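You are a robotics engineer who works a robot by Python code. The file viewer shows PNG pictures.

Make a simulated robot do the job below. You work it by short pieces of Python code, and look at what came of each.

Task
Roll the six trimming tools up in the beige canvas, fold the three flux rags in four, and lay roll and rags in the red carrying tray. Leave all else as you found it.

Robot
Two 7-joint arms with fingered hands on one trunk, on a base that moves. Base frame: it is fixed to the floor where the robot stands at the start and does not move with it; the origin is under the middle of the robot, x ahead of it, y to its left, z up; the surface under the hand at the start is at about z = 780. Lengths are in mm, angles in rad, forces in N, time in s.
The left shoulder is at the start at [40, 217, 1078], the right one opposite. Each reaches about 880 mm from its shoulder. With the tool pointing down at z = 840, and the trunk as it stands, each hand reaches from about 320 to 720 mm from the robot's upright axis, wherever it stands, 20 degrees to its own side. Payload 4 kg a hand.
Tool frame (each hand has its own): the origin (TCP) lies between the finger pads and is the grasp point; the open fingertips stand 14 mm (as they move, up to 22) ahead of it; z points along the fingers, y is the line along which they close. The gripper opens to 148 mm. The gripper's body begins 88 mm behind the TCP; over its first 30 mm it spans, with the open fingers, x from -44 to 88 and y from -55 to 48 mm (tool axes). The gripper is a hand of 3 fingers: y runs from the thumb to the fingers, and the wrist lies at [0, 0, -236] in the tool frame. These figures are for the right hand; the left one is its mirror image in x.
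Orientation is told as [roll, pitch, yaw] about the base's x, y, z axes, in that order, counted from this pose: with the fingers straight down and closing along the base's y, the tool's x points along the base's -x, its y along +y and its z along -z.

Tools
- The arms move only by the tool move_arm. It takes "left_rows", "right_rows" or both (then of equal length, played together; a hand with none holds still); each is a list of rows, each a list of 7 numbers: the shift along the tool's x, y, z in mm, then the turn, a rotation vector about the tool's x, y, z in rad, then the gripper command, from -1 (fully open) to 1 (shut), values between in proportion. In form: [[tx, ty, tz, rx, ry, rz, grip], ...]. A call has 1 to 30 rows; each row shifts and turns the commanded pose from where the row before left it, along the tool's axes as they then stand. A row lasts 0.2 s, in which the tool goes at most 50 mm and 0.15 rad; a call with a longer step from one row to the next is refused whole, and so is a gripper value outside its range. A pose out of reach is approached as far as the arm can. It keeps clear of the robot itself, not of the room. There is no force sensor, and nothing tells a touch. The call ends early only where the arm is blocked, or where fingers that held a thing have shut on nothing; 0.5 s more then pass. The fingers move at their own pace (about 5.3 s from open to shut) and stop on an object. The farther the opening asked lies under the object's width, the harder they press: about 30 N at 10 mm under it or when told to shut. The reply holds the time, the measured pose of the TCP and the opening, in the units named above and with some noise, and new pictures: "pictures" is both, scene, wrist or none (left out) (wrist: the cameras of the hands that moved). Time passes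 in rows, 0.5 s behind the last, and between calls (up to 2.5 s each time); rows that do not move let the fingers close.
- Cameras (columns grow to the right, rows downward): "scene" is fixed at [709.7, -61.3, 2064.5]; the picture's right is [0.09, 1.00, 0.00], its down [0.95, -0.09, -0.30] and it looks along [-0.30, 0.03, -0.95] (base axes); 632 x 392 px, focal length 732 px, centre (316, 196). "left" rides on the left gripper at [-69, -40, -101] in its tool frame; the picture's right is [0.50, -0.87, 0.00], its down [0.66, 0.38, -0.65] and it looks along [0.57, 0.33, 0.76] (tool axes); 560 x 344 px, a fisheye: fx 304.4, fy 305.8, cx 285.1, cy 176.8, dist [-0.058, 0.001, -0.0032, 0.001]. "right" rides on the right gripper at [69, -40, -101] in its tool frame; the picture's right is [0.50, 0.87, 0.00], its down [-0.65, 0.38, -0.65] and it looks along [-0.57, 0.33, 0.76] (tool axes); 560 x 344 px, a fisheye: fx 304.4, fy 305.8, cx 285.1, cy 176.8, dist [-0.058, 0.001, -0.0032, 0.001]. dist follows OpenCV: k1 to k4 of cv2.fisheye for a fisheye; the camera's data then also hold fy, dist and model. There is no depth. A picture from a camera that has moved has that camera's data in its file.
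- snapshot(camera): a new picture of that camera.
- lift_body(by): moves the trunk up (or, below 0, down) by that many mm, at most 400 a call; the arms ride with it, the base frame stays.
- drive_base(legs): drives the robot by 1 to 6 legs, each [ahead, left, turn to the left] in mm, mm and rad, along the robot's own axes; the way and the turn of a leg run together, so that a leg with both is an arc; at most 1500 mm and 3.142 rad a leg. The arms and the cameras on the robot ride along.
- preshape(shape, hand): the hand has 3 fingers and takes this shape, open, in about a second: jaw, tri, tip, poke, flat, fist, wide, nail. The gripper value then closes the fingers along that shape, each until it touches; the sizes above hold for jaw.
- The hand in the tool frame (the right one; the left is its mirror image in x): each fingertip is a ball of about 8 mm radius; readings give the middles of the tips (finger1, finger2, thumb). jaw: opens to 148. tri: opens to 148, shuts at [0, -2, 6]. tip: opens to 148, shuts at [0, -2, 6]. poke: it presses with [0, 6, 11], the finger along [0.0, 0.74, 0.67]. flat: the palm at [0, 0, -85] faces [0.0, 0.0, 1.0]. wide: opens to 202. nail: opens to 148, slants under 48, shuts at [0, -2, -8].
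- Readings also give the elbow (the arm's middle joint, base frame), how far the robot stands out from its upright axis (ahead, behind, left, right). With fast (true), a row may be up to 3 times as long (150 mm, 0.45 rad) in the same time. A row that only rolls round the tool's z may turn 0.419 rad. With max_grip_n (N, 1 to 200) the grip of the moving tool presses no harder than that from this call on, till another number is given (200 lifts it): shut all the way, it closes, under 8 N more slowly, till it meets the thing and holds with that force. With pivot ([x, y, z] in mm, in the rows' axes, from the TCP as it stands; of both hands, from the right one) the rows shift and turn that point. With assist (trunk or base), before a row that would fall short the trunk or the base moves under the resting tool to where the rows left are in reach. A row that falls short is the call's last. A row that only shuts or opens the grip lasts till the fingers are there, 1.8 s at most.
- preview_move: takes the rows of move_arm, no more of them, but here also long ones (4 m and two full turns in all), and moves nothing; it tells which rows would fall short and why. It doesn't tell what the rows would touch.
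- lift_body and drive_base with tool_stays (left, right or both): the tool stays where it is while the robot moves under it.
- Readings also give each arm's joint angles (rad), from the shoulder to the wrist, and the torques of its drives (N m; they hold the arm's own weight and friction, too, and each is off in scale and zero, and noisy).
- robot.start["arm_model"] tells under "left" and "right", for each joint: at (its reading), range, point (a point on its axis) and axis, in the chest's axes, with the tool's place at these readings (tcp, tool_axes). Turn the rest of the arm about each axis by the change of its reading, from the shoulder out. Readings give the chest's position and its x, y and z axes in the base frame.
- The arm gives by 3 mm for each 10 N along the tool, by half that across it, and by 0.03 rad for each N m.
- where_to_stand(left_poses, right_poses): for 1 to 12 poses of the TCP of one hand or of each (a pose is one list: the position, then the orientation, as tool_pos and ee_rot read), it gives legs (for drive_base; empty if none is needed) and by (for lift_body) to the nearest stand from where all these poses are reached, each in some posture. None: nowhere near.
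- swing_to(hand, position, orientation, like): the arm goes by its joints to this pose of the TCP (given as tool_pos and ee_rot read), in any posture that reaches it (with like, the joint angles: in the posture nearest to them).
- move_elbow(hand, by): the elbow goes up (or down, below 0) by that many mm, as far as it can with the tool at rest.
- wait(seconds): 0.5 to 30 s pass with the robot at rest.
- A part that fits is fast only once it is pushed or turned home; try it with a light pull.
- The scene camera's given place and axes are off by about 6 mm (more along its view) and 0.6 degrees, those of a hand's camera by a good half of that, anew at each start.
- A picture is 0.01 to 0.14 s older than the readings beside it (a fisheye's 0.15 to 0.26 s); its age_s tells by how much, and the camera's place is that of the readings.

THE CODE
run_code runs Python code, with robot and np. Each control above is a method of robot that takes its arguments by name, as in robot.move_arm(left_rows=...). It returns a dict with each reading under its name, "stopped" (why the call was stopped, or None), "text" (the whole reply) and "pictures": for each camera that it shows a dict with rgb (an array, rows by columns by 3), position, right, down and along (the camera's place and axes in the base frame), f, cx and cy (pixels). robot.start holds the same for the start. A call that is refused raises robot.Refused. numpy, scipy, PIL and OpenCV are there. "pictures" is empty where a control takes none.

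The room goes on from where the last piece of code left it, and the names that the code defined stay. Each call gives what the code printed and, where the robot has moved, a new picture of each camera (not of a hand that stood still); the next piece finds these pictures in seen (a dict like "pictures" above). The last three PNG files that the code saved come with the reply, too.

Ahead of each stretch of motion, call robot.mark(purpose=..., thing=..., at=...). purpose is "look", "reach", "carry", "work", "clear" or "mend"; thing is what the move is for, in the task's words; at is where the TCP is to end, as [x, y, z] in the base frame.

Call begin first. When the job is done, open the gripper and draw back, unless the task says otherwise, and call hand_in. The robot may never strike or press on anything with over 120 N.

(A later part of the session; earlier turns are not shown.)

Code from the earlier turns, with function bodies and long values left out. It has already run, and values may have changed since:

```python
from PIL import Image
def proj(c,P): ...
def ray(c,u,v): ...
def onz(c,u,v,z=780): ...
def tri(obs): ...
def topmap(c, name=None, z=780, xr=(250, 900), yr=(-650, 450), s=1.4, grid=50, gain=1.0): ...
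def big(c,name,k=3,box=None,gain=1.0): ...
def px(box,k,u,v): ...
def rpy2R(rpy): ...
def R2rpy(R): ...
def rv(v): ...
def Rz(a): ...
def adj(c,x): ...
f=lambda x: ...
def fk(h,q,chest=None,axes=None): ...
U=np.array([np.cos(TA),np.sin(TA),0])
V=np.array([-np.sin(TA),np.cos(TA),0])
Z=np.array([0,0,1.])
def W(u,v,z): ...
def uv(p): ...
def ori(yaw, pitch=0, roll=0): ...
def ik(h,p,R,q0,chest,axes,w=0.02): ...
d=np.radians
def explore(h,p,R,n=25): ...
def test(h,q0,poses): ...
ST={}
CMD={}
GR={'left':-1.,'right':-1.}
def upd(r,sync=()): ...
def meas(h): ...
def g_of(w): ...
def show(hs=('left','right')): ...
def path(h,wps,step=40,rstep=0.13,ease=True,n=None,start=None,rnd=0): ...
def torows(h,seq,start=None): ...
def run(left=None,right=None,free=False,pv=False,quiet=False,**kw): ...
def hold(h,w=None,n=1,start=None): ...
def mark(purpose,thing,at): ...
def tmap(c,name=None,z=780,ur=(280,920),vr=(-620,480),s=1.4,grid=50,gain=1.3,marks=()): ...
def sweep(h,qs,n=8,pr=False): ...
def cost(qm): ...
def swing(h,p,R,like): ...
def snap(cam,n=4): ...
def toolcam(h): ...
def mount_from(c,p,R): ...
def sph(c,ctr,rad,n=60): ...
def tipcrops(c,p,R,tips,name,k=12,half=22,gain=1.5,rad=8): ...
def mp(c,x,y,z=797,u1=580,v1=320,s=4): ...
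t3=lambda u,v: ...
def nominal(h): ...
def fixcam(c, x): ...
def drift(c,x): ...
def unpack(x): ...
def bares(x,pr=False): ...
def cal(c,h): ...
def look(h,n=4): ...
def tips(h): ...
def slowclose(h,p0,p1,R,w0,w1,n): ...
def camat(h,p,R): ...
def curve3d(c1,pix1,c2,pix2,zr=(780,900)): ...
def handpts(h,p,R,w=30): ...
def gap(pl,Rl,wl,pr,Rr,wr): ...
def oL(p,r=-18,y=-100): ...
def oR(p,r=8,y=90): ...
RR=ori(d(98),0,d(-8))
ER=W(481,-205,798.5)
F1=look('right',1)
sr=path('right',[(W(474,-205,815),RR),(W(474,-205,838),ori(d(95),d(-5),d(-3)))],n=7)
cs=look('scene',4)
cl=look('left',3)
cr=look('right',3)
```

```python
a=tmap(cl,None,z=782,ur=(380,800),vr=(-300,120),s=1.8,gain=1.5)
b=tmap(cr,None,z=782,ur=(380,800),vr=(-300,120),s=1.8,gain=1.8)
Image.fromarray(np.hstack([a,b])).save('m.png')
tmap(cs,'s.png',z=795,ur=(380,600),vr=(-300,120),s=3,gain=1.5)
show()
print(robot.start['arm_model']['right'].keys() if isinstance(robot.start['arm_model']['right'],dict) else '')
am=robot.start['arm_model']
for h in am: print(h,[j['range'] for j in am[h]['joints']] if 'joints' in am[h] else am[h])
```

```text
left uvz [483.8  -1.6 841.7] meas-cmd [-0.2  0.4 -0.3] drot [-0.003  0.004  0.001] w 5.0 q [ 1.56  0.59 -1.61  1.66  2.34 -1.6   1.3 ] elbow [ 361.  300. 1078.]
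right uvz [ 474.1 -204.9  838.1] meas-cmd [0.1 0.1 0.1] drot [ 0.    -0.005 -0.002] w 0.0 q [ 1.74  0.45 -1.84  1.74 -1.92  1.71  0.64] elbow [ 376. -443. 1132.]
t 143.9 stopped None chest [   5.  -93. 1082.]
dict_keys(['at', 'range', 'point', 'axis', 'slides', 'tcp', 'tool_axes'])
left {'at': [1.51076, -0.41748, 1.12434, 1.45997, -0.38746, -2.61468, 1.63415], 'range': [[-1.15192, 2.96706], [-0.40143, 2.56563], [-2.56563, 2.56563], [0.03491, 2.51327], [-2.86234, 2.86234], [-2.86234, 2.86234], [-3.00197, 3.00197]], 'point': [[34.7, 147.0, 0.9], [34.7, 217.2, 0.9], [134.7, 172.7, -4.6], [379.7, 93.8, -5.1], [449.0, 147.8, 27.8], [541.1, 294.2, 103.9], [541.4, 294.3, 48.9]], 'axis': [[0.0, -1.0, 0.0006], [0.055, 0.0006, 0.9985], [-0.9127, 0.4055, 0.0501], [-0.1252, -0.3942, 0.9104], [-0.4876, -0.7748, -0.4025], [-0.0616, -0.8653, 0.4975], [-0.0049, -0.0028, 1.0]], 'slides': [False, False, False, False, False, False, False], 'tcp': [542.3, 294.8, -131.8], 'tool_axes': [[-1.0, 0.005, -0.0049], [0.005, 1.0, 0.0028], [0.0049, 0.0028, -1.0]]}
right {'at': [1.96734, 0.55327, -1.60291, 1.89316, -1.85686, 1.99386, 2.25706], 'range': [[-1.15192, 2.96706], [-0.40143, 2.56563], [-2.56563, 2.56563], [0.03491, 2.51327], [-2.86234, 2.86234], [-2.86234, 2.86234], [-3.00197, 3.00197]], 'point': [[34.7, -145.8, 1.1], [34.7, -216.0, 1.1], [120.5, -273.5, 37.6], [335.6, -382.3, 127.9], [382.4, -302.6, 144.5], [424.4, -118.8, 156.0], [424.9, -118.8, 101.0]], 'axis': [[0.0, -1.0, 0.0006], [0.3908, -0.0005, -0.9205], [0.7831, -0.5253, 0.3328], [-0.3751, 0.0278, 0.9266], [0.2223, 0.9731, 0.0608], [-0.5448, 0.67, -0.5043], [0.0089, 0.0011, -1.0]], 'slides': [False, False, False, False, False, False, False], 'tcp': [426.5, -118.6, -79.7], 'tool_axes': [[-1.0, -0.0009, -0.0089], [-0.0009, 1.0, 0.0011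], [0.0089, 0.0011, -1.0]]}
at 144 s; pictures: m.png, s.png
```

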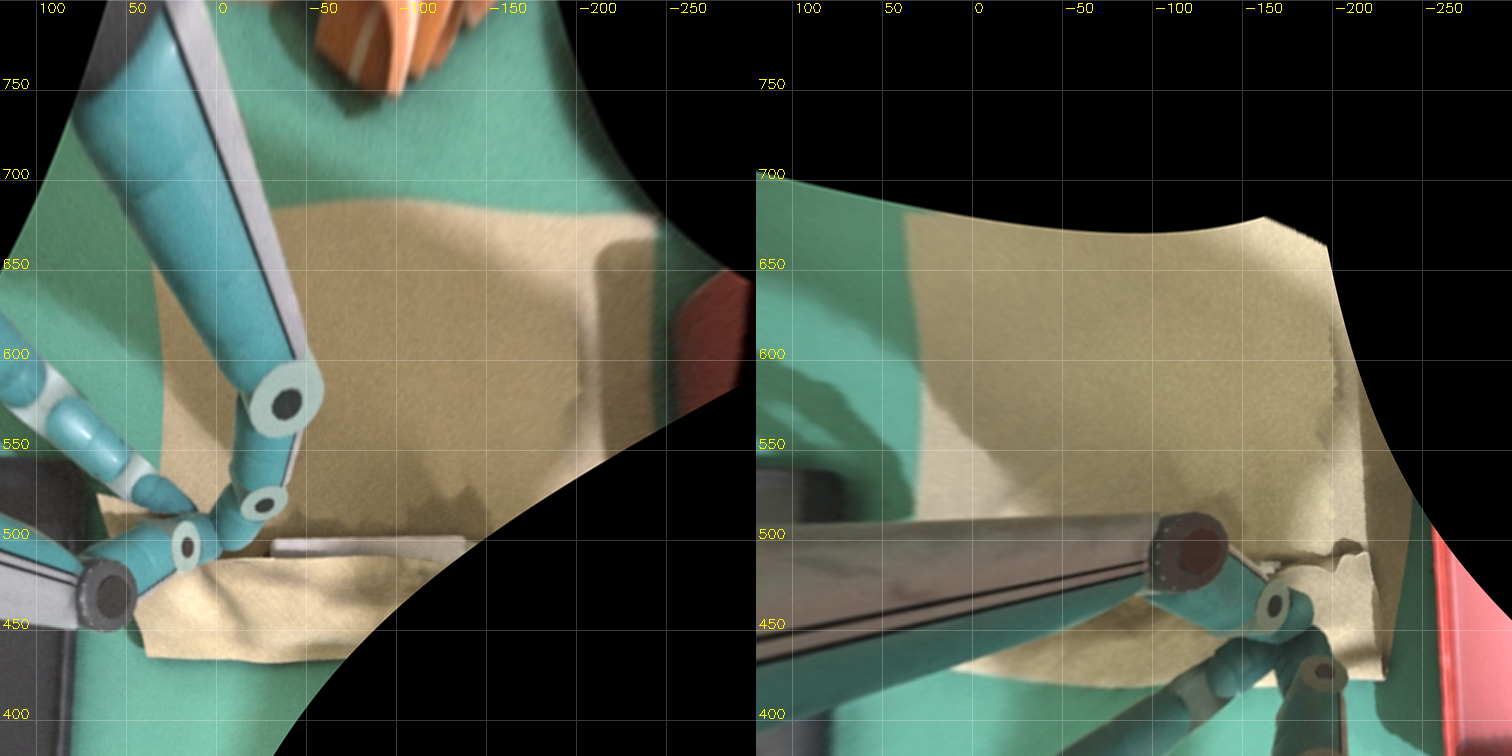

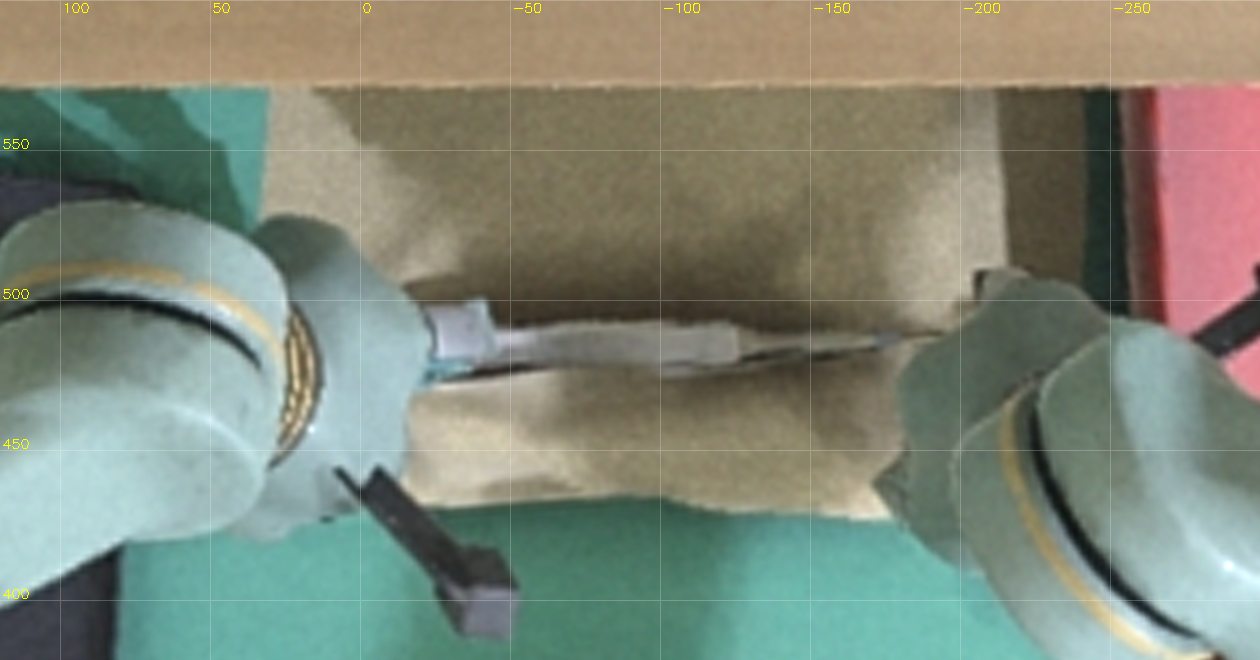

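```python
RL=ori(d(-90),d(-3),0); RR=ori(d(150),d(-3),0)
pL=W(648,-15,806); pR=W(648,-168,806)
print(gap(pL,RL,70,pR,RR,70))
L=path('left',[(W(503,6,813),oL(-8,-12))],step=14)
L+=hold('left',34,1,start=L[-1])
R_=path('right',[(W(560,-190,850),ori(d(120),d(-3),d(2)),70),(W(635,-172,830),ori(d(147),d(-3),0),70),(pR,RR,70)],step=25,rnd=0.5)
L2=path('left',[(W(512,8,845),oL(-6,-10,-97),50),(W(625,-10,835),ori(d(-91),d(-3),d(-2)),70),(pL,RL,70)],step=30,start=L[-1],rnd=0.5)
print(len(L),len(L2),len(R_))
LL=L+L2
n=max(len(LL),len(R_))
print([gap(LL[min(i,len(LL)-1)][0],LL[min(i,len(LL)-1)][1],60,R_[min(i,len(R_)-1)][0],R_[min(i,len(R_)-1)][1],70)[0] for i in range(n)])
run(left=LL,right=R_,pv=True)
```

```text
(np.float64(26.9), (np.int64(10), np.int64(3)))
5 8 10
[np.float64(106.1), np.float64(103.7), np.float64(104.4), np.float64(104.9), np.float64(104.4), np.float64(103.9), np.float64(105.1), np.float64(96.1), np.float64(79.3), np.float64(63.3), np.float64(46.8), np.float64(32.4), np.float64(28.9)]
13 rows; every row is in reach
left fingertips at the last pose, as now bent (base frame): [[641.0, -129.0, 801.0], [646.0, -108.0, 804.0], [639.0, -119.0, 803.0]]
right fingertips at the last pose, as now bent (base frame): [[612.0, -277.0, 800.0], [604.0, -268.0, 801.0], [616.0, -265.0, 800.0]]
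at 144 s; pictures: scene
```

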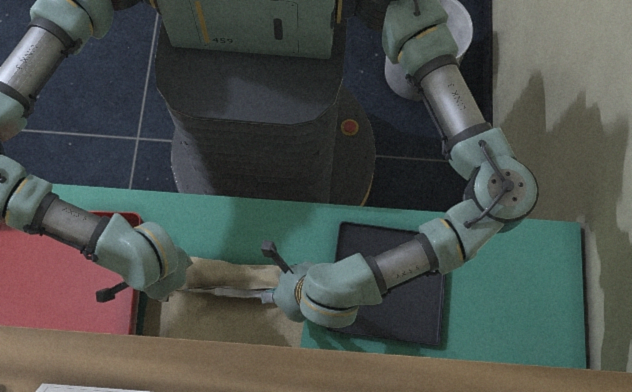

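```python
L=path('left',[(W(503,6,813),oL(-8,-12))],step=14)
L+=hold('left',34,3,start=L[-1])
R_=path('right',[(W(560,-190,850),ori(d(120),d(-3),d(2)),70),(W(635,-172,830),ori(d(147),d(-3),0),70),(pR,RR,70)],n=15,rnd=0.5)
L2=path('left',[(W(512,8,845),oL(-6,-10,-97),70),(W(625,-10,835),ori(d(-91),d(-3),d(-2)),70),(pL,RL,70)],step=30,start=L[-1],rnd=0.5)
mark('reach','far hem of the beige canvas',pL)
r=run(left=L+L2,right=R_,free=False,max_grip_n=15)
cl=look('left',3); cr=look('right',3)
big(cl,'l.png',2); big(cr,'r.png',2,gain=1.3)
print(tips('left').round(1),tips('right').round(1))
```

```text
left uvz [648.  -14.2 806.2] meas-cmd [-0.   0.8  0.2] drot [ 0.     0.002 -0.   ] w 68.8 q [ 1.55  0.06 -1.72  0.64  2.28 -1.82  1.15] elbow [ 407.  112. 1071.]
right uvz [ 647.9 -168.6  807. ] meas-cmd [-0.1 -0.6  1. ] drot [-0.002  0.001  0.001] w 70.9 q [ 1.61  0.01 -1.95  0.6  -1.74  1.72 -1.03] elbow [ 405. -287. 1086.]
t 148.3 stopped None chest [   6.  -94. 1082.]
[[669.5 -51.6 799.1]
 [668.2  22.5 799.3]
 [605.  -13.8 802.2]] [[ 669.  -205.   799.3]
 [ 604.3 -168.2  803. ]
 [ 669.2 -131.2  800.5]]
at 148 s; pictures: scene, right, left, l.png, r.png
```

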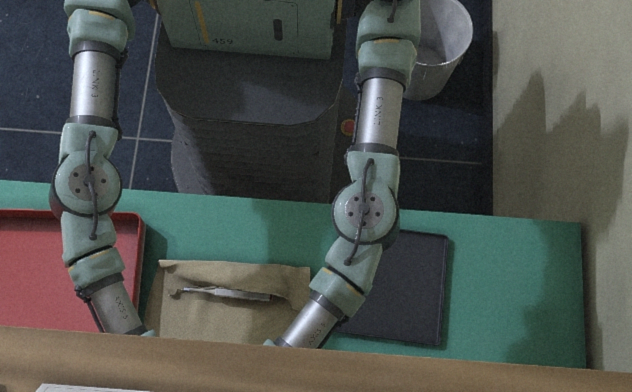

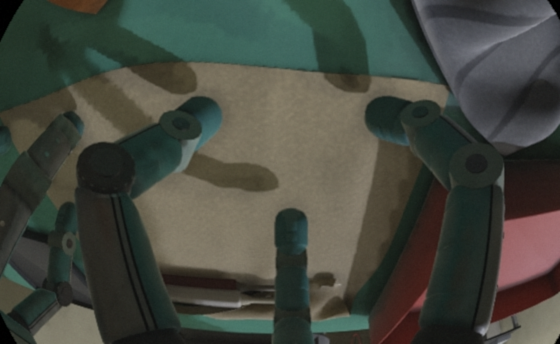

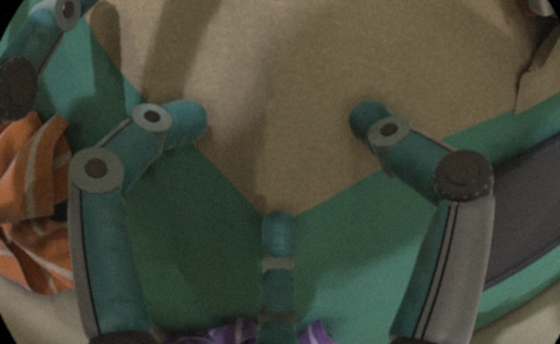

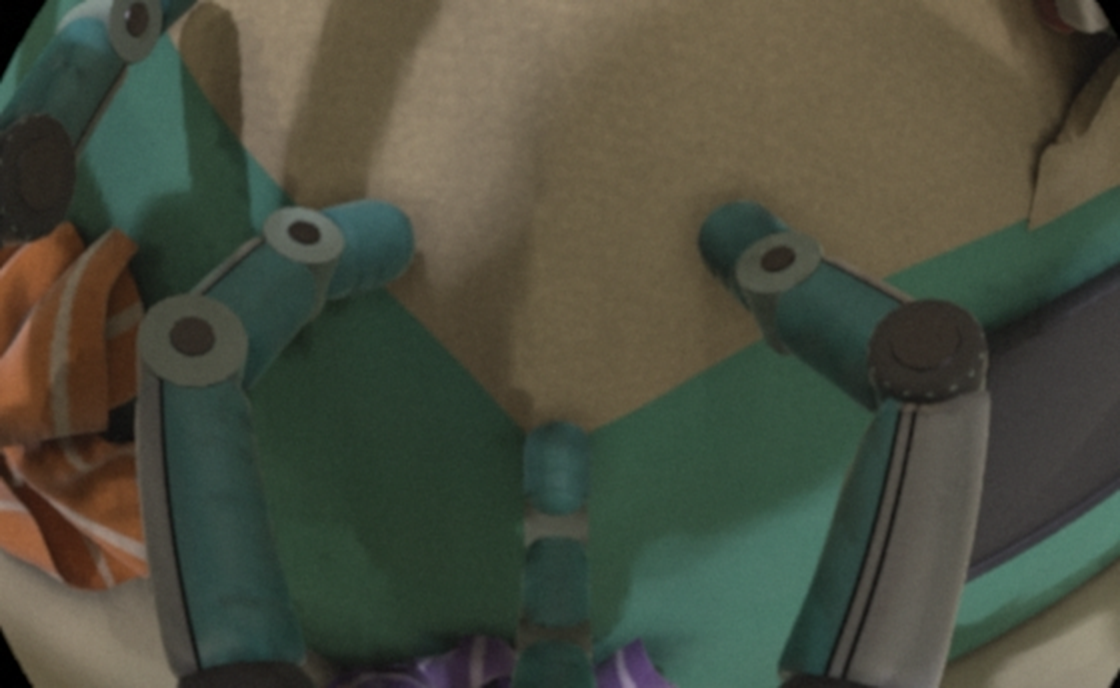

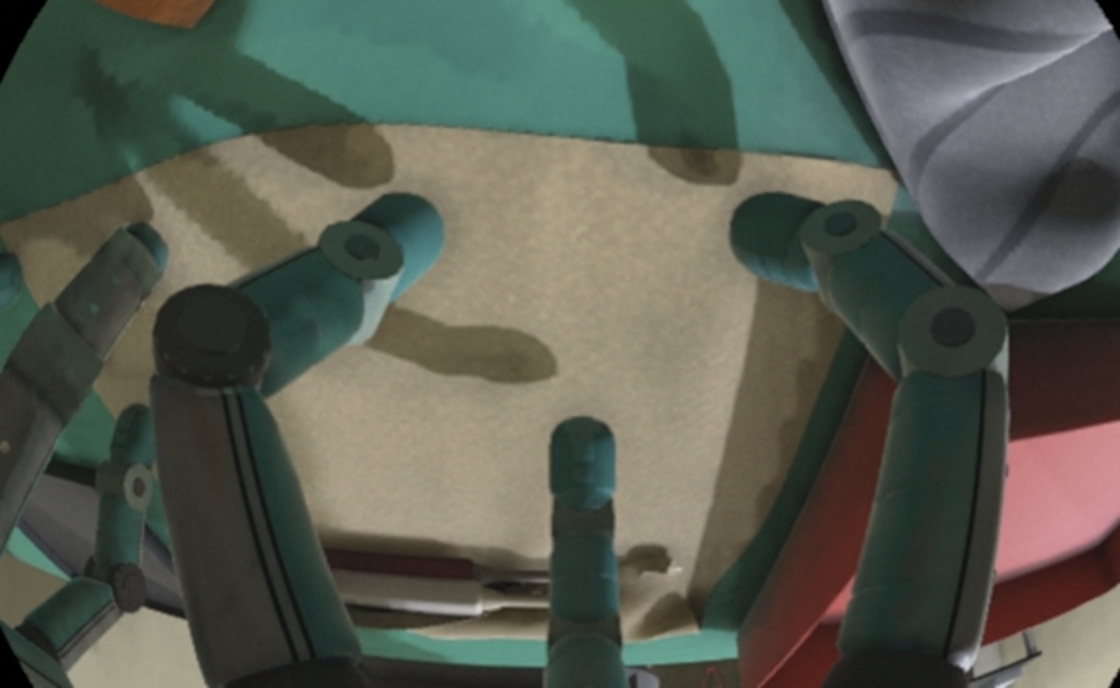

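```python
c0l,c0r=cl,cr
pL=W(648,-15,795.3); pR=W(648,-168,795.0)
mark('work','pinch the far hem of the canvas',pL)
L=path('left',[(pL+3*Z,RL),(pL,RL)],n=2); R_=path('right',[(pR+3*Z,RR),(pR,RR)],n=2)
L=[(pL+2.5*Z,RL,GR['left']),(pL,RL,GR['left'])]; R_=[(pR+2.5*Z,RR,GR['right']),(pR,RR,GR['right'])]
r=run(left=L,right=R_,max_grip_n=15)
print(tips('left').round(1),tips('right').round(1))
c1l=look('left',3); c1r=look('right',3)
big(c1l,'l.png',2); big(c1r,'r.png',2,gain=1.3)
```

```text
left uvz [647.5 -14.5 797.3] meas-cmd [-0.5  0.5  2. ] drot [ 0.002 -0.001 -0.   ] w 68.9 q [ 1.54  0.05 -1.72  0.63  2.26 -1.81  1.14] elbow [ 406.  111. 1066.]
right uvz [ 647.4 -168.2  796.8] meas-cmd [-0.6 -0.2  1.8] drot [-0.002  0.    -0.001] w 70.9 q [ 1.59  0.   -1.95  0.59 -1.74  1.71 -1.03] elbow [ 404. -286. 1079.]
t 149.0 stopped None chest [   6.  -94. 1082.]
[[669.1 -51.8 790.2]
 [667.8  22.3 790.5]
 [604.5 -14.  793.2]] [[ 669.1 -205.3  789.9]
 [ 603.8 -167.7  792.8]
 [ 668.8 -130.9  790.3]]
at 149 s; pictures: scene, right, left, l.png, r.png
```

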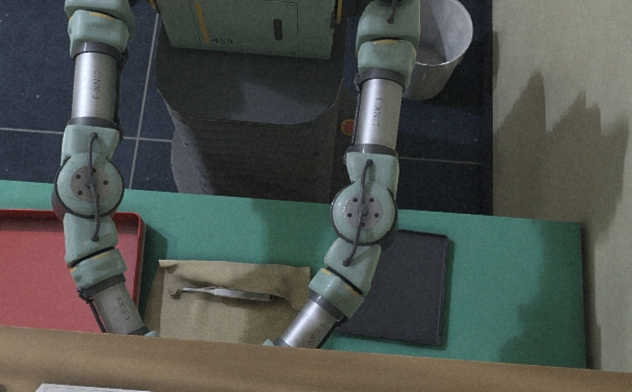

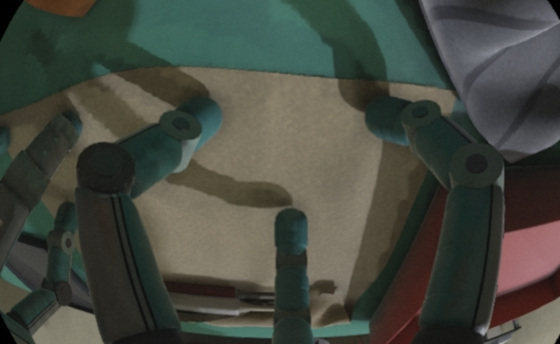

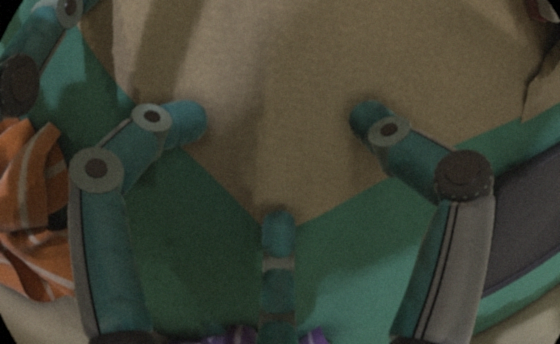

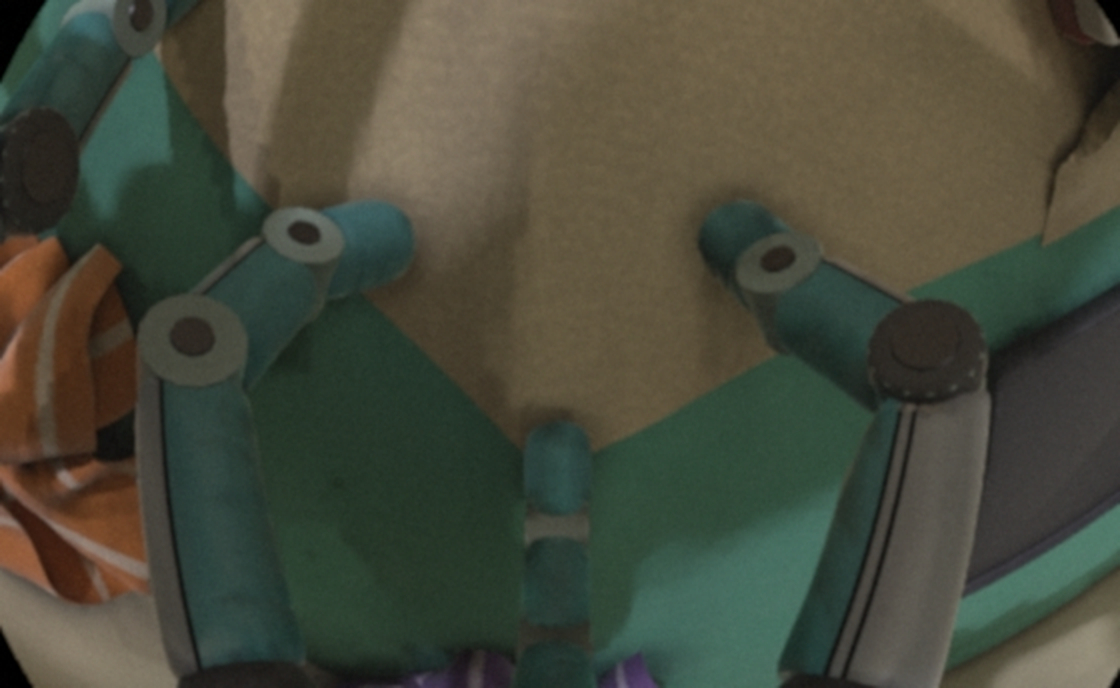

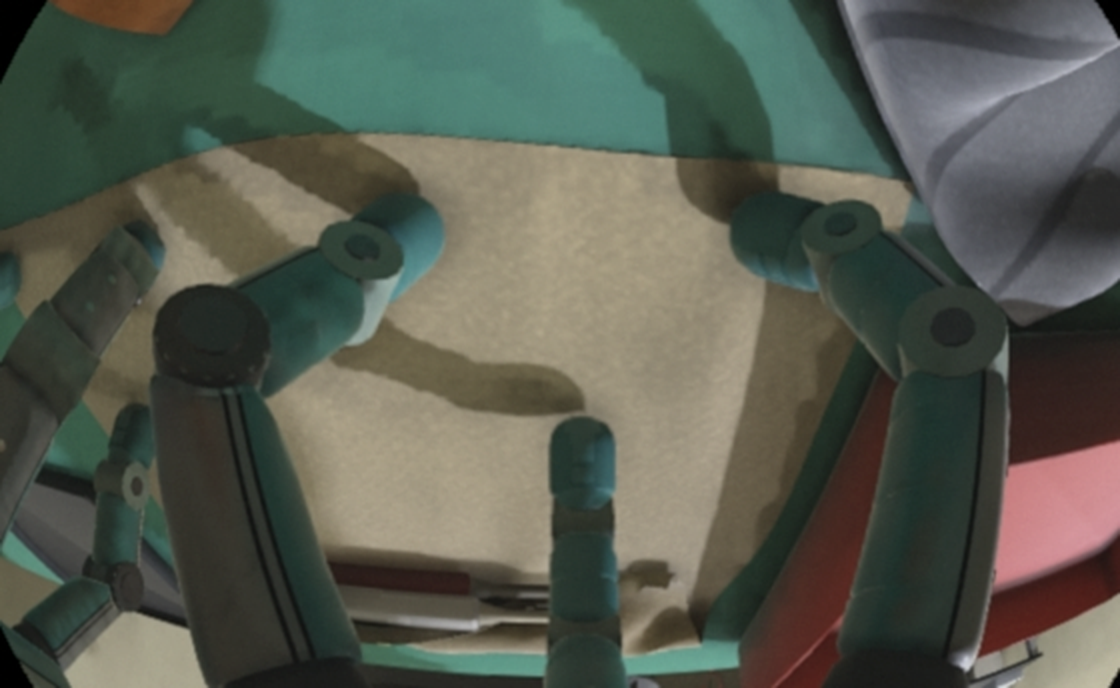

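```python
pL2=W(655,-15,795.0); pR2=W(655,-168,794.6)
r=run(left=slowclose('left',pL,pL2,RL,70,42,6),right=slowclose('right',pR,pR2,RR,70,42,6),max_grip_n=15)
print(tips('left').round(1),tips('right').round(1))
c2l=look('left',3); c2r=look('right',3)
big(c2l,'l.png',2); big(c2r,'r.png',2,gain=1.3)
```

```text
left uvz [654.8 -14.6 796. ] meas-cmd [-0.2  0.4  1. ] drot [ 0.     0.002 -0.   ] w 41.4 q [ 1.52  0.   -1.7   0.5   2.26 -1.83  1.07] elbow [ 406.   92. 1062.]
right uvz [ 655.2 -167.8  796.2] meas-cmd [0.2 0.2 1.6] drot [-0.    -0.     0.001] w 41.0 q [ 1.57 -0.06 -1.96  0.43 -1.74  1.75 -1.14] elbow [ 402. -263. 1070.]
t 150.9 stopped None chest [   5.  -93. 1082.]
[[667.9 -37.8 790.6]
 [667.6   8.6 790.7]
 [625.  -14.8 791.1]] [[ 669.5 -192.6  789.5]
 [ 626.2 -167.5  792.4]
 [ 669.2 -144.1  789. ]]
at 151 s; pictures: scene, right, left, l.png, r.png
```

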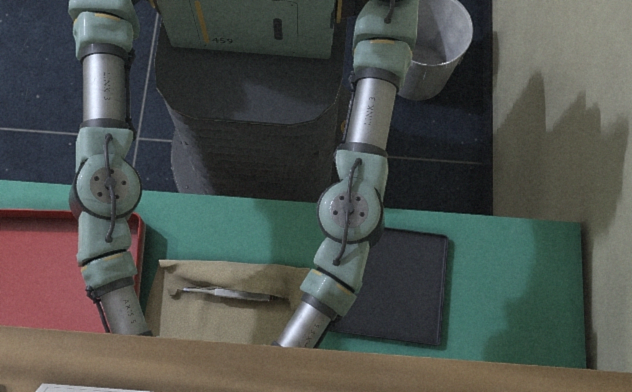

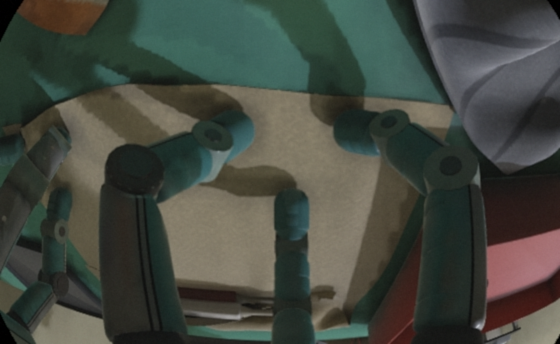

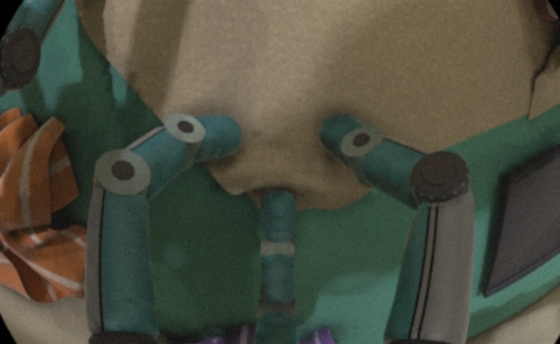

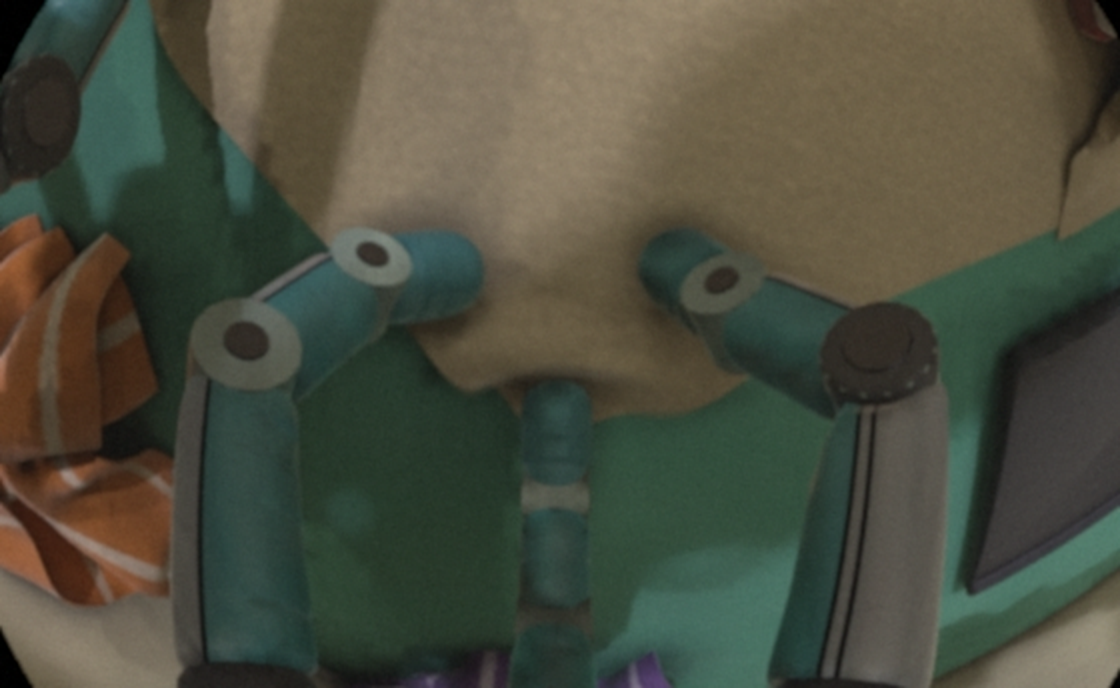

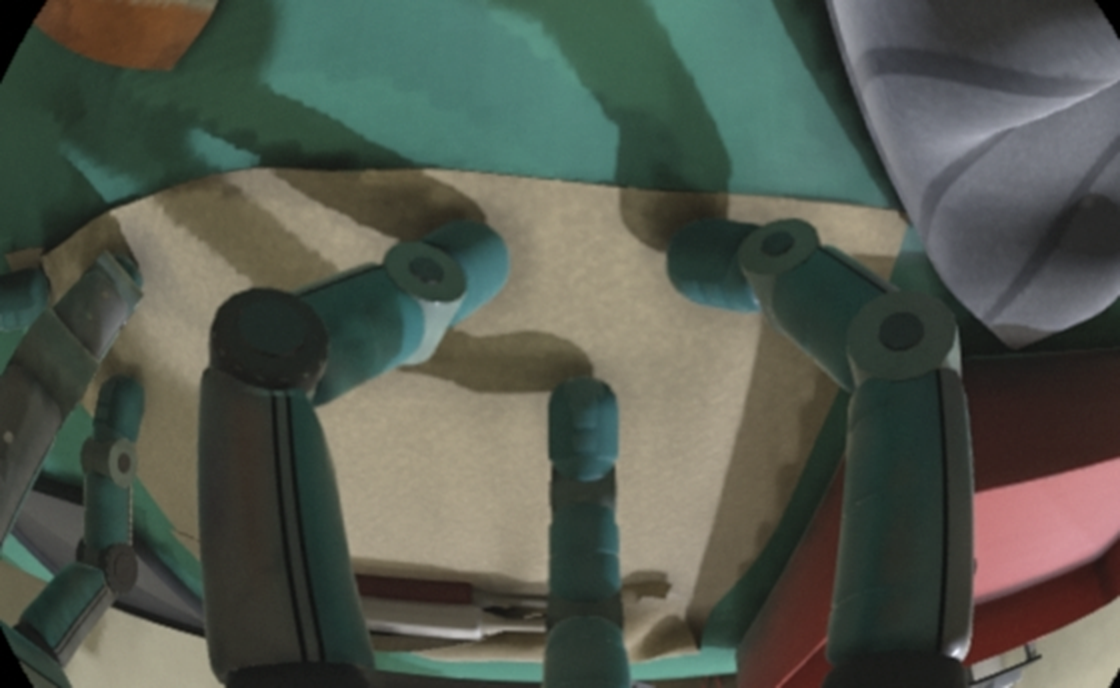

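```python
print(uv(onz(c2r,907/2,212/2,782)),uv(onz(c1r,915/2,182/2,782)),uv(onz(c0r,897/2,170/2,782)))
print(uv(onz(c0l,560/2,447/2,782)))
pL3=W(660,-15,795.0)
pRa=W(646,-184,795.2)
mark('work','pinch the far corners of the canvas',pL3)
L=slowclose('left',pL2,pL3,RL,42,0,9)
R_=[(pR2+6*Z,RR,g_of(42))]+path('right',[(W(647,-183,804),RR,70)],n=5,start=(pR2+6*Z,RR,g_of(42)))+[(pRa+3*Z,RR,g_of(70)),(pRa,RR,g_of(70))]
r=run(left=L,right=R_,max_grip_n=15)
print(tips('left').round(1),tips('right').round(1))
c3l=look('left',3); c3r=look('right',3)
big(c3l,'l.png',2); big(c3r,'r.png',2,gain=1.3)
```

```text
[ 680.76114503 -243.79307667  782.        ] [ 680.97543748 -244.123622    782.        ] [ 679.33504944 -245.08453914  782.        ]
[677.5402228   39.41697051 782.        ]
left uvz [661.9 -15.5 794.5] meas-cmd [ 1.9 -0.5 -0.5] drot [ 0.001  0.004 -0.   ] w 13.3 q [ 1.51 -0.09 -1.68  0.29  2.26 -1.85  0.96] elbow [ 401.   59. 1057.]
right uvz [ 645.1 -184.8  796.5] meas-cmd [-0.9 -0.8  1.3] drot [-0.002  0.    -0.001] w 70.9 q [ 1.6   0.06 -1.94  0.68 -1.75  1.69 -0.99] elbow [ 405. -308. 1084.]
t 154.1 stopped None chest [   6.  -94. 1082.]
[[662.9 -21.7 793.4]
 [665.6  -7.2 791.9]
 [653.7 -15.3 791.4]] [[ 666.1 -223.2  789.1]
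 [ 602.4 -184.5  792.7]
 [ 666.5 -147.5  790.4]]
at 154 s; pictures: scene, right, left, l.png, r.png
```

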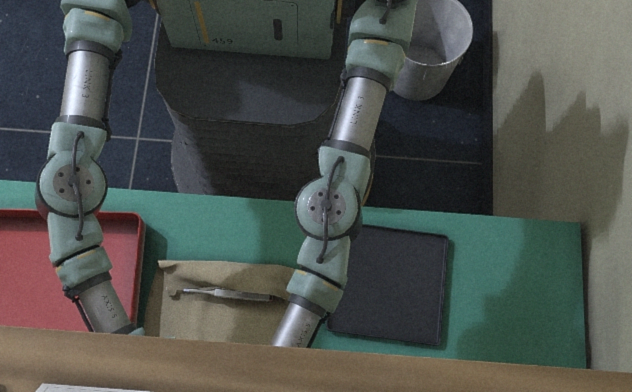

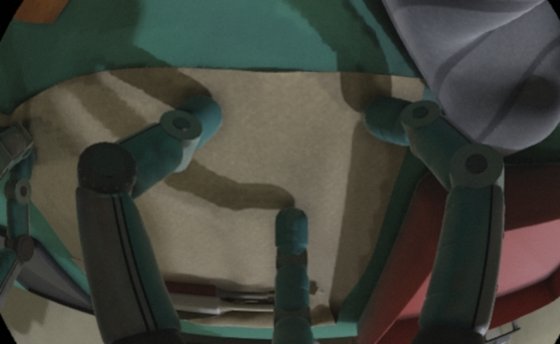

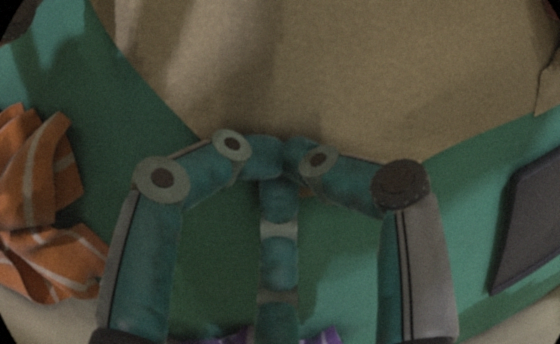

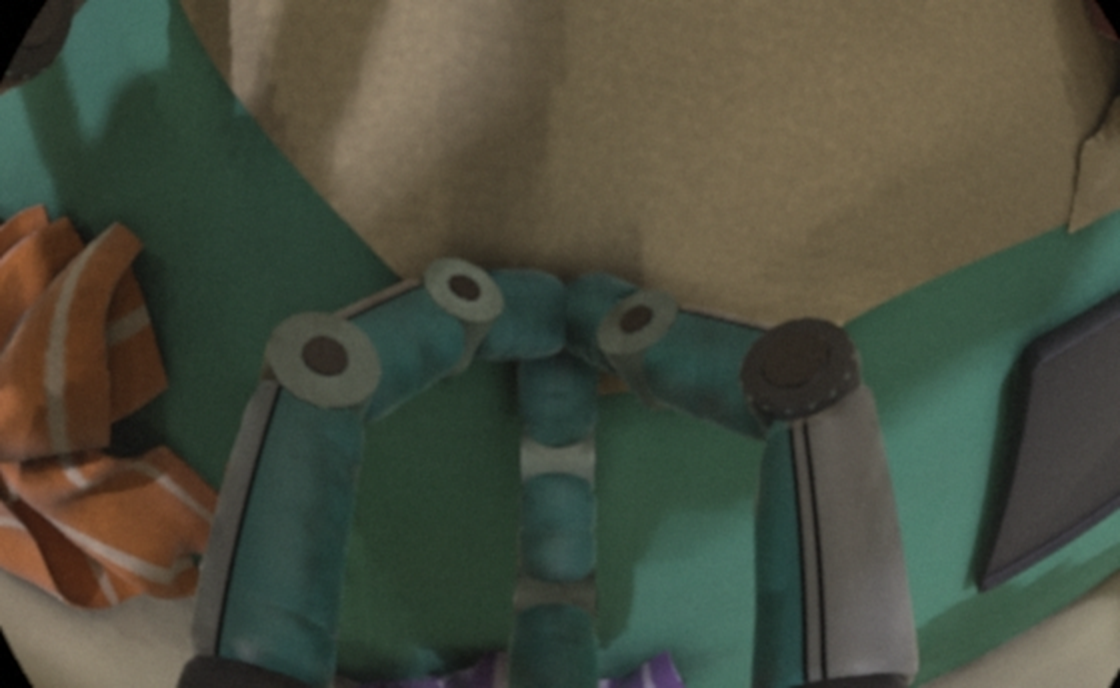

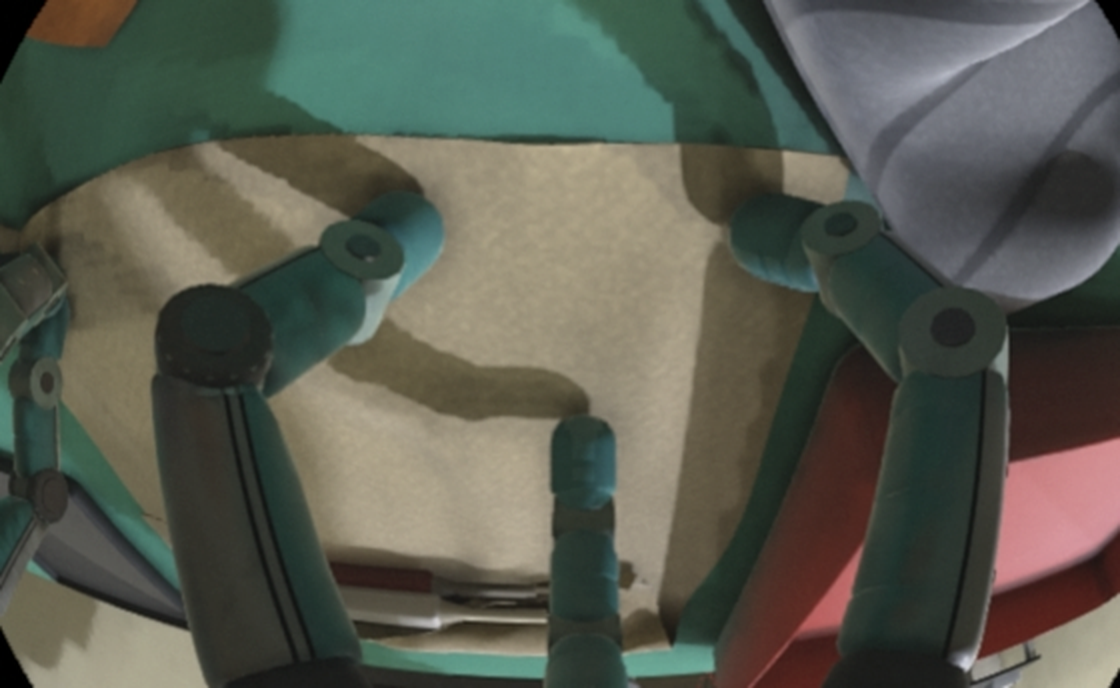

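```python
pRb=W(651,-192,795.2); e=(0.5*U-0.866*V)
pRc=pRb-e*0.6*17-0.3*Z
R_=[(pRa+5*Z,RR,g_of(70)),(pRb+4*Z,RR,g_of(70)),(pRb,RR,g_of(70))]+slowclose('right',pRb,pRc,RR,70,36,7)
r=run(right=R_,max_grip_n=15)
print(tips('right').round(1))
c4r=look('right',3)
big(c4r,'r.png',2,gain=1.3)
```

```text
STOPPED stopped in row 10 (right hand): the held thing left the tool; the commanded pose is now the measured one clock: 156.7
left_tool_pos: [651.2, -121.9, 794.9]
left_ee_rot: [-0.056, 0.0, -1.733]
left_grip_width: 13.3
left_shape: jaw
left_fingertips: [[-6.2, 1.1, 1.0], [8.3, 3.9, 2.4], [0.2, -8.0, 3.6]]
left_joint angles: [1.506, -0.103, -1.682, 0.251, 2.262, -1.854, 0.944]
left_joint torques: [22.34, -0.02, 1.48, -0.3, 0.1, 0.15, 0.01]
left_elbow: [403.0, -11.0, 1057.0]
right_tool_pos: [606.6, -285.2, 796.3]
right_ee_rot: [0.026, -0.045, 2.456]
right_grip_width: 34.0
right_shape: jaw
right_fingertips: [[21.7, 12.0, 6.0], [-20.4, 13.9, 5.2], [-0.2, -24.7, 6.3]]
right_joint angles: [1.602, 0.063, -1.94
right uvz [ 644.7 -183.6  796.3] meas-cmd [-1.2 -0.5  1.4] drot [-0.    -0.     0.001] w 34.0 q [ 1.6   0.06 -1.94  0.68 -1.74  1.69 -0.99] elbow [ 406. -307. 1083.]
t 156.7 stopped stopped in row 10 (right hand): the held thing left the tool; the commanded pose is now the measured one chest [   6.  -94. 1082.]
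[[ 657.1 -204.9  789.6]
 [ 619.8 -185.5  792.4]
 [ 656.5 -162.1  789.4]]
at 157 s; pictures: scene, right, r.png
```

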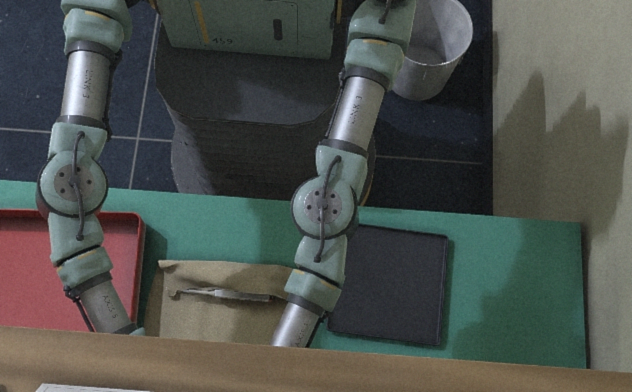

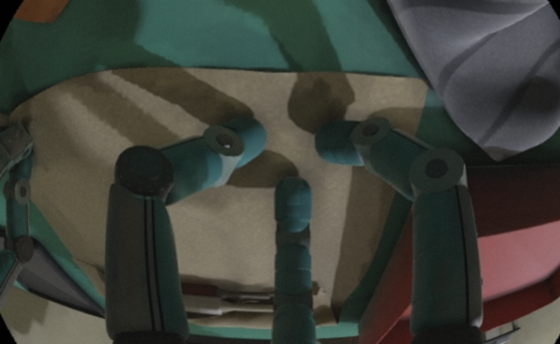

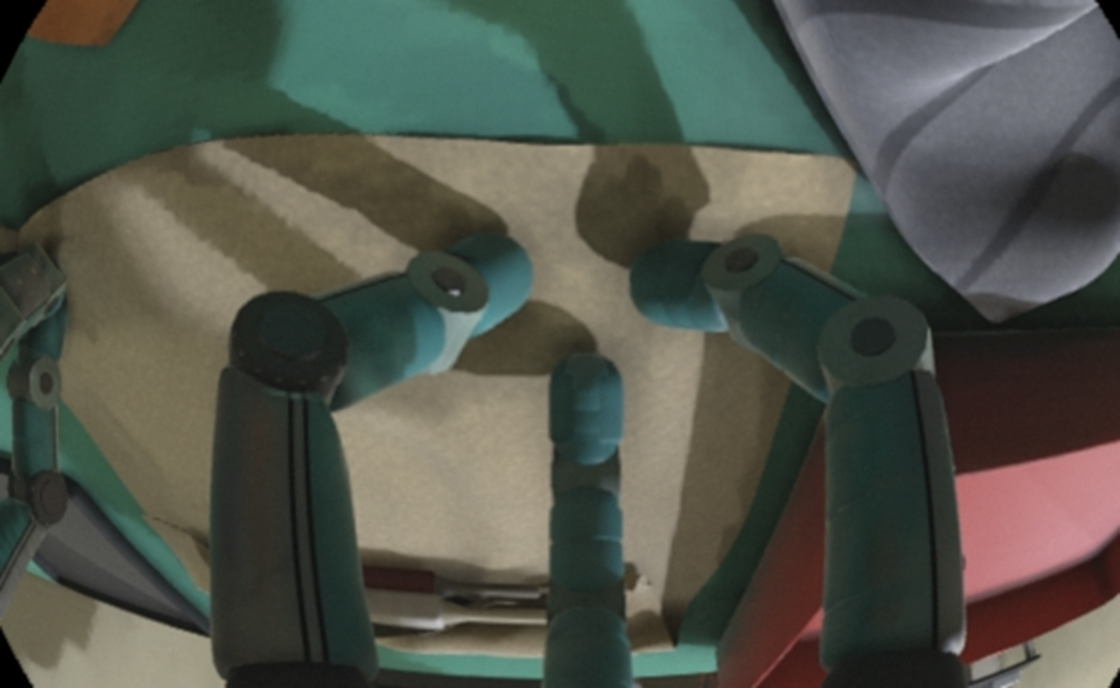

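```python
GR['right']=g_of(34)
print(ST['right_joint torques'])
pRb=W(650,-190,793.0)
s=(CMD['right'][0]+5*Z,RR,g_of(34))
mark('mend','pinch the far right corner of the canvas',pRb)
R_=[s]+path('right',[(pRb+8*Z,RR,72)],n=6,start=s)+[(pRb+3.5*Z,RR,g_of(72)),(pRb,RR,g_of(72))]
r=run(right=R_,max_grip_n=15)
print(tips('right').round(1),ST['right_fingertips'],ST['right_joint torques'])
c4r=look('right',3)
big(c4r,'r.png',2,gain=1.3)
```

```text
[23.02, -0.7, 4.77, -2.06, -0.01, 0.1, -0.02]
right uvz [ 650.6 -189.5  796.3] meas-cmd [0.6 0.5 3.3] drot [-0.003 -0.004  0.001] w 72.0 q [ 1.59  0.05 -1.95  0.61 -1.74  1.7  -1.04] elbow [ 405. -302. 1080.]
t 159.4 stopped None chest [   5.  -94. 1082.]
[[ 671.3 -227.1  790.9]
 [ 606.3 -189.3  792.8]
 [ 672.  -151.6  788.6]] [[36.9, 22.1, 4.5], [-38.3, 21.8, 5.6], [-0.1, -43.8, 6.6]] [19.11, -0.65, 3.46, -1.94, -0.25, 0.06, 0.05]
at 159 s; pictures: scene, right, r.png
```

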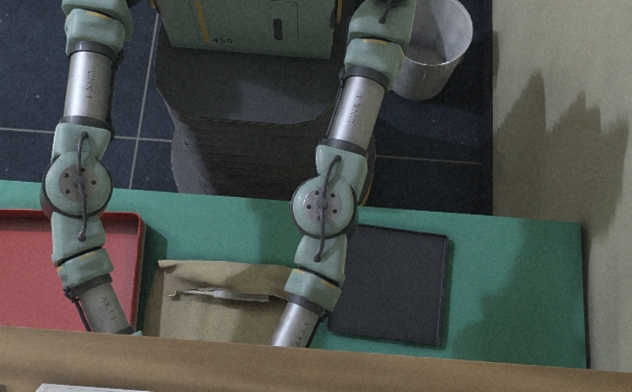

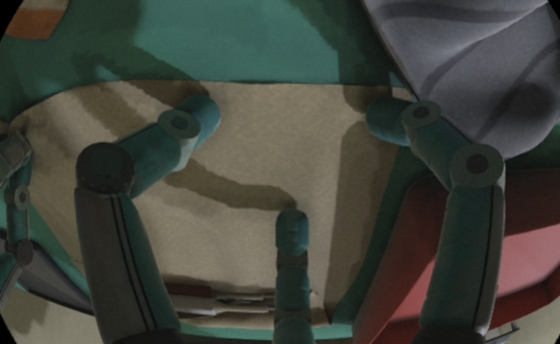

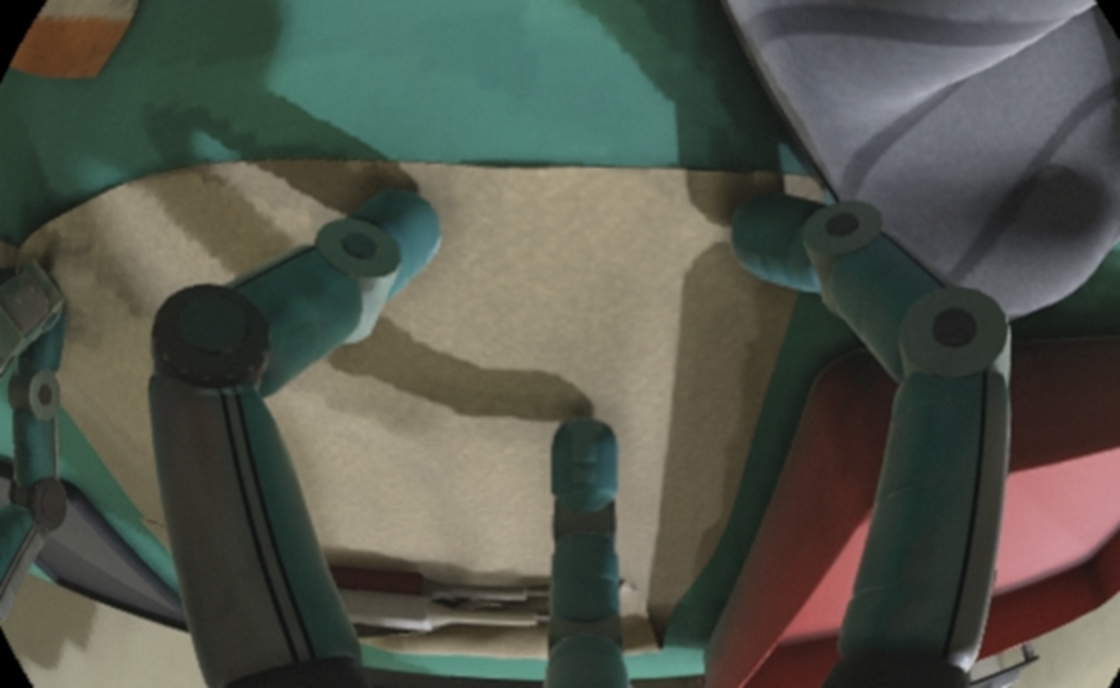

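```python
pRc=pRb-e*0.6*15-0.2*Z
mark('work','pinch the far right corner of the canvas',pRc)
R_=slowclose('right',pRb,pRc,RR,72,42,6)
r=run(right=R_,max_grip_n=20)
print(tips('right').round(1),ST['right_fingertips'],ST['right_joint torques'])
c4r=look('right',3)
big(c4r,'r.png',2,gain=1.3)
```

```text
right uvz [ 647.9 -181.6  794.7] meas-cmd [2.4 0.6 1.9] drot [ 0.003 -0.004 -0.002] w 26.5 q [ 1.6   0.05 -1.94  0.65 -1.74  1.68 -1.  ] elbow [ 405. -304. 1081.]
t 161.1 stopped None chest [   6.  -93. 1082.]
[[ 653.8 -181.1  789.4]
 [ 645.3 -176.4  789.8]
 [ 664.4 -152.5  790.1]] [[5.1, -3.5, 5.0], [-4.6, -3.3, 5.0], [-0.1, -33.5, 3.9]] [19.64, -0.63, 3.75, -0.59, -0.1, 0.59, 0.03]
at 161 s; pictures: scene, right, r.png
```

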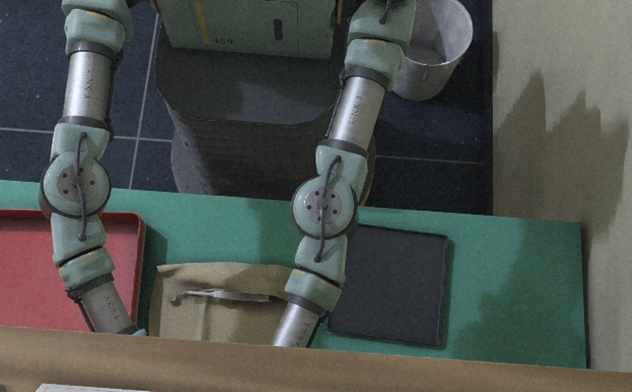

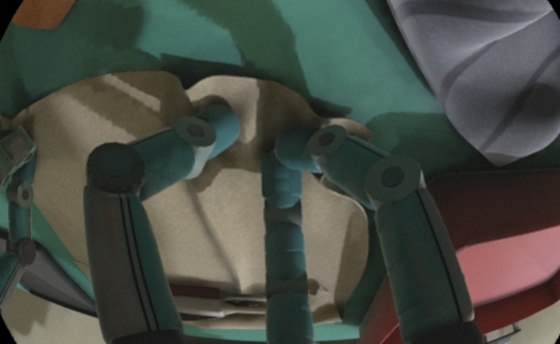

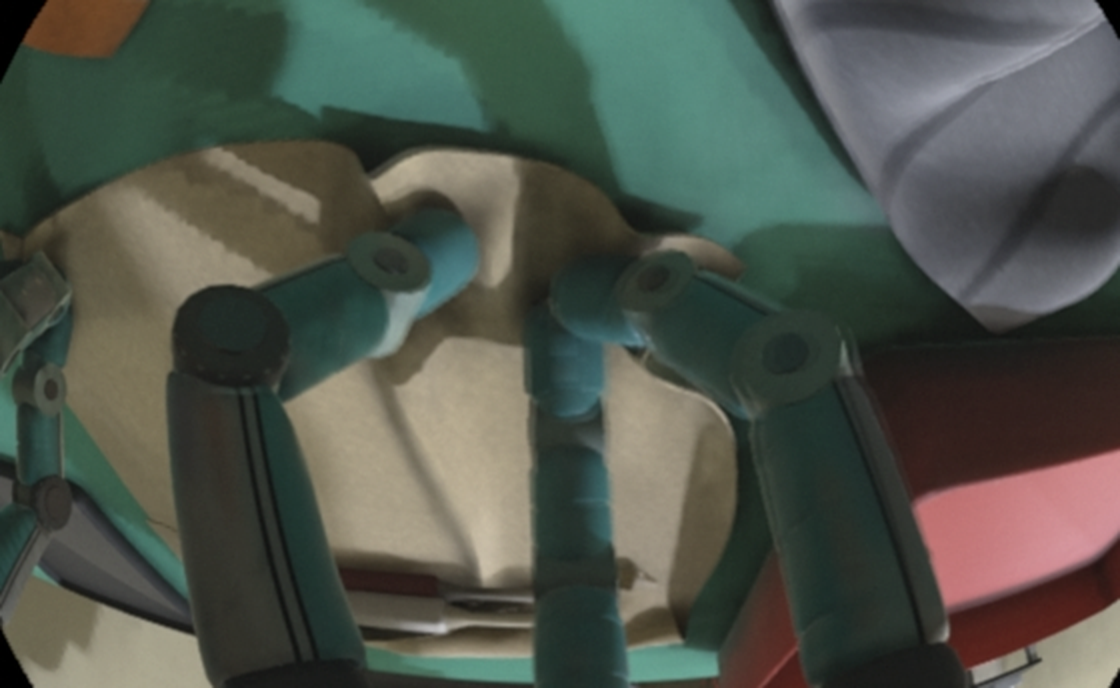

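```python
p0=CMD['right'][0]; p1=W(650,-176,795.3)
R_=[(p0+(p1-p0)*0.5+Z*0.8,RR,g_of(20))]+slowclose('right',p0+(p1-p0)*0.6+Z*0.8,p1,RR,20,0,5)+[(p1,RR,1.0)]
r=run(right=R_,max_grip_n=15)
print(tips('right').round(1),ST['right_fingertips'],ST['right_joint torques'])
c4r=look('right',3)
big(c4r,'r0.png',2,gain=1.3)
if not r['stopped']:
    mark('work','roll the canvas round the tools',W(635,-176,825))
    L=path('left',[(W(645,-12,825),RL)],step=10); R_=path('right',[(W(637,-178,825),RR)],n=len(L))
    r=run(left=L,right=R_,max_grip_n=15)
    print(ST['left_fingertips'],ST['right_fingertips'])
    c5l=look('left',3); c5r=look('right',3)
    big(c5l,'l.png',2); big(c5r,'r.png',2,gain=1.3)
```

```text
right uvz [ 651.4 -175.8  796. ] meas-cmd [1.4 0.2 0.7] drot [-0.002  0.001 -0.001] w 13.7 q [ 1.58  0.   -1.95  0.55 -1.74  1.72 -1.06] elbow [ 404. -286. 1077.]
t 163.5 stopped None chest [   6.  -94. 1082.]
[[ 659.  -172.2  789.9]
 [ 649.7 -167.9  789.9]
 [ 662.5 -158.5  794.6]] [[5.0, -7.1, 5.7], [-5.2, -6.2, 6.2], [1.0, -20.6, 0.8]] [21.73, -1.58, 3.52, -1.69, 0.01, -0.11, 0.02]
left uvz [644.5 -10.9 824.6] meas-cmd [-0.5  1.1 -0.4] drot [ 0.     0.002 -0.   ] w 11.3 q [ 1.58  0.09 -1.7   0.7   2.29 -1.86  1.2 ] elbow [ 407.  124. 1083.]
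right uvz [ 638.6 -176.7  824.6] meas-cmd [ 1.6  1.3 -0.4] drot [-0.002  0.001  0.001] w 13.7 q [ 1.66  0.08 -1.94  0.76 -1.74  1.72 -0.96] elbow [ 405. -314. 1105.]
t 165.7 stopped None chest [   6.  -94. 1082.]
[[-6.2, 1.0, 1.8], [8.3, 3.9, 2.4], [0.2, -8.0, 3.6]] [[5.0, -7.1, 5.7], [-5.2, -6.2, 6.2], [1.0, -20.6, 0.8]]
at 166 s; pictures: scene, right, left, r0.png, l.png, r.png
```

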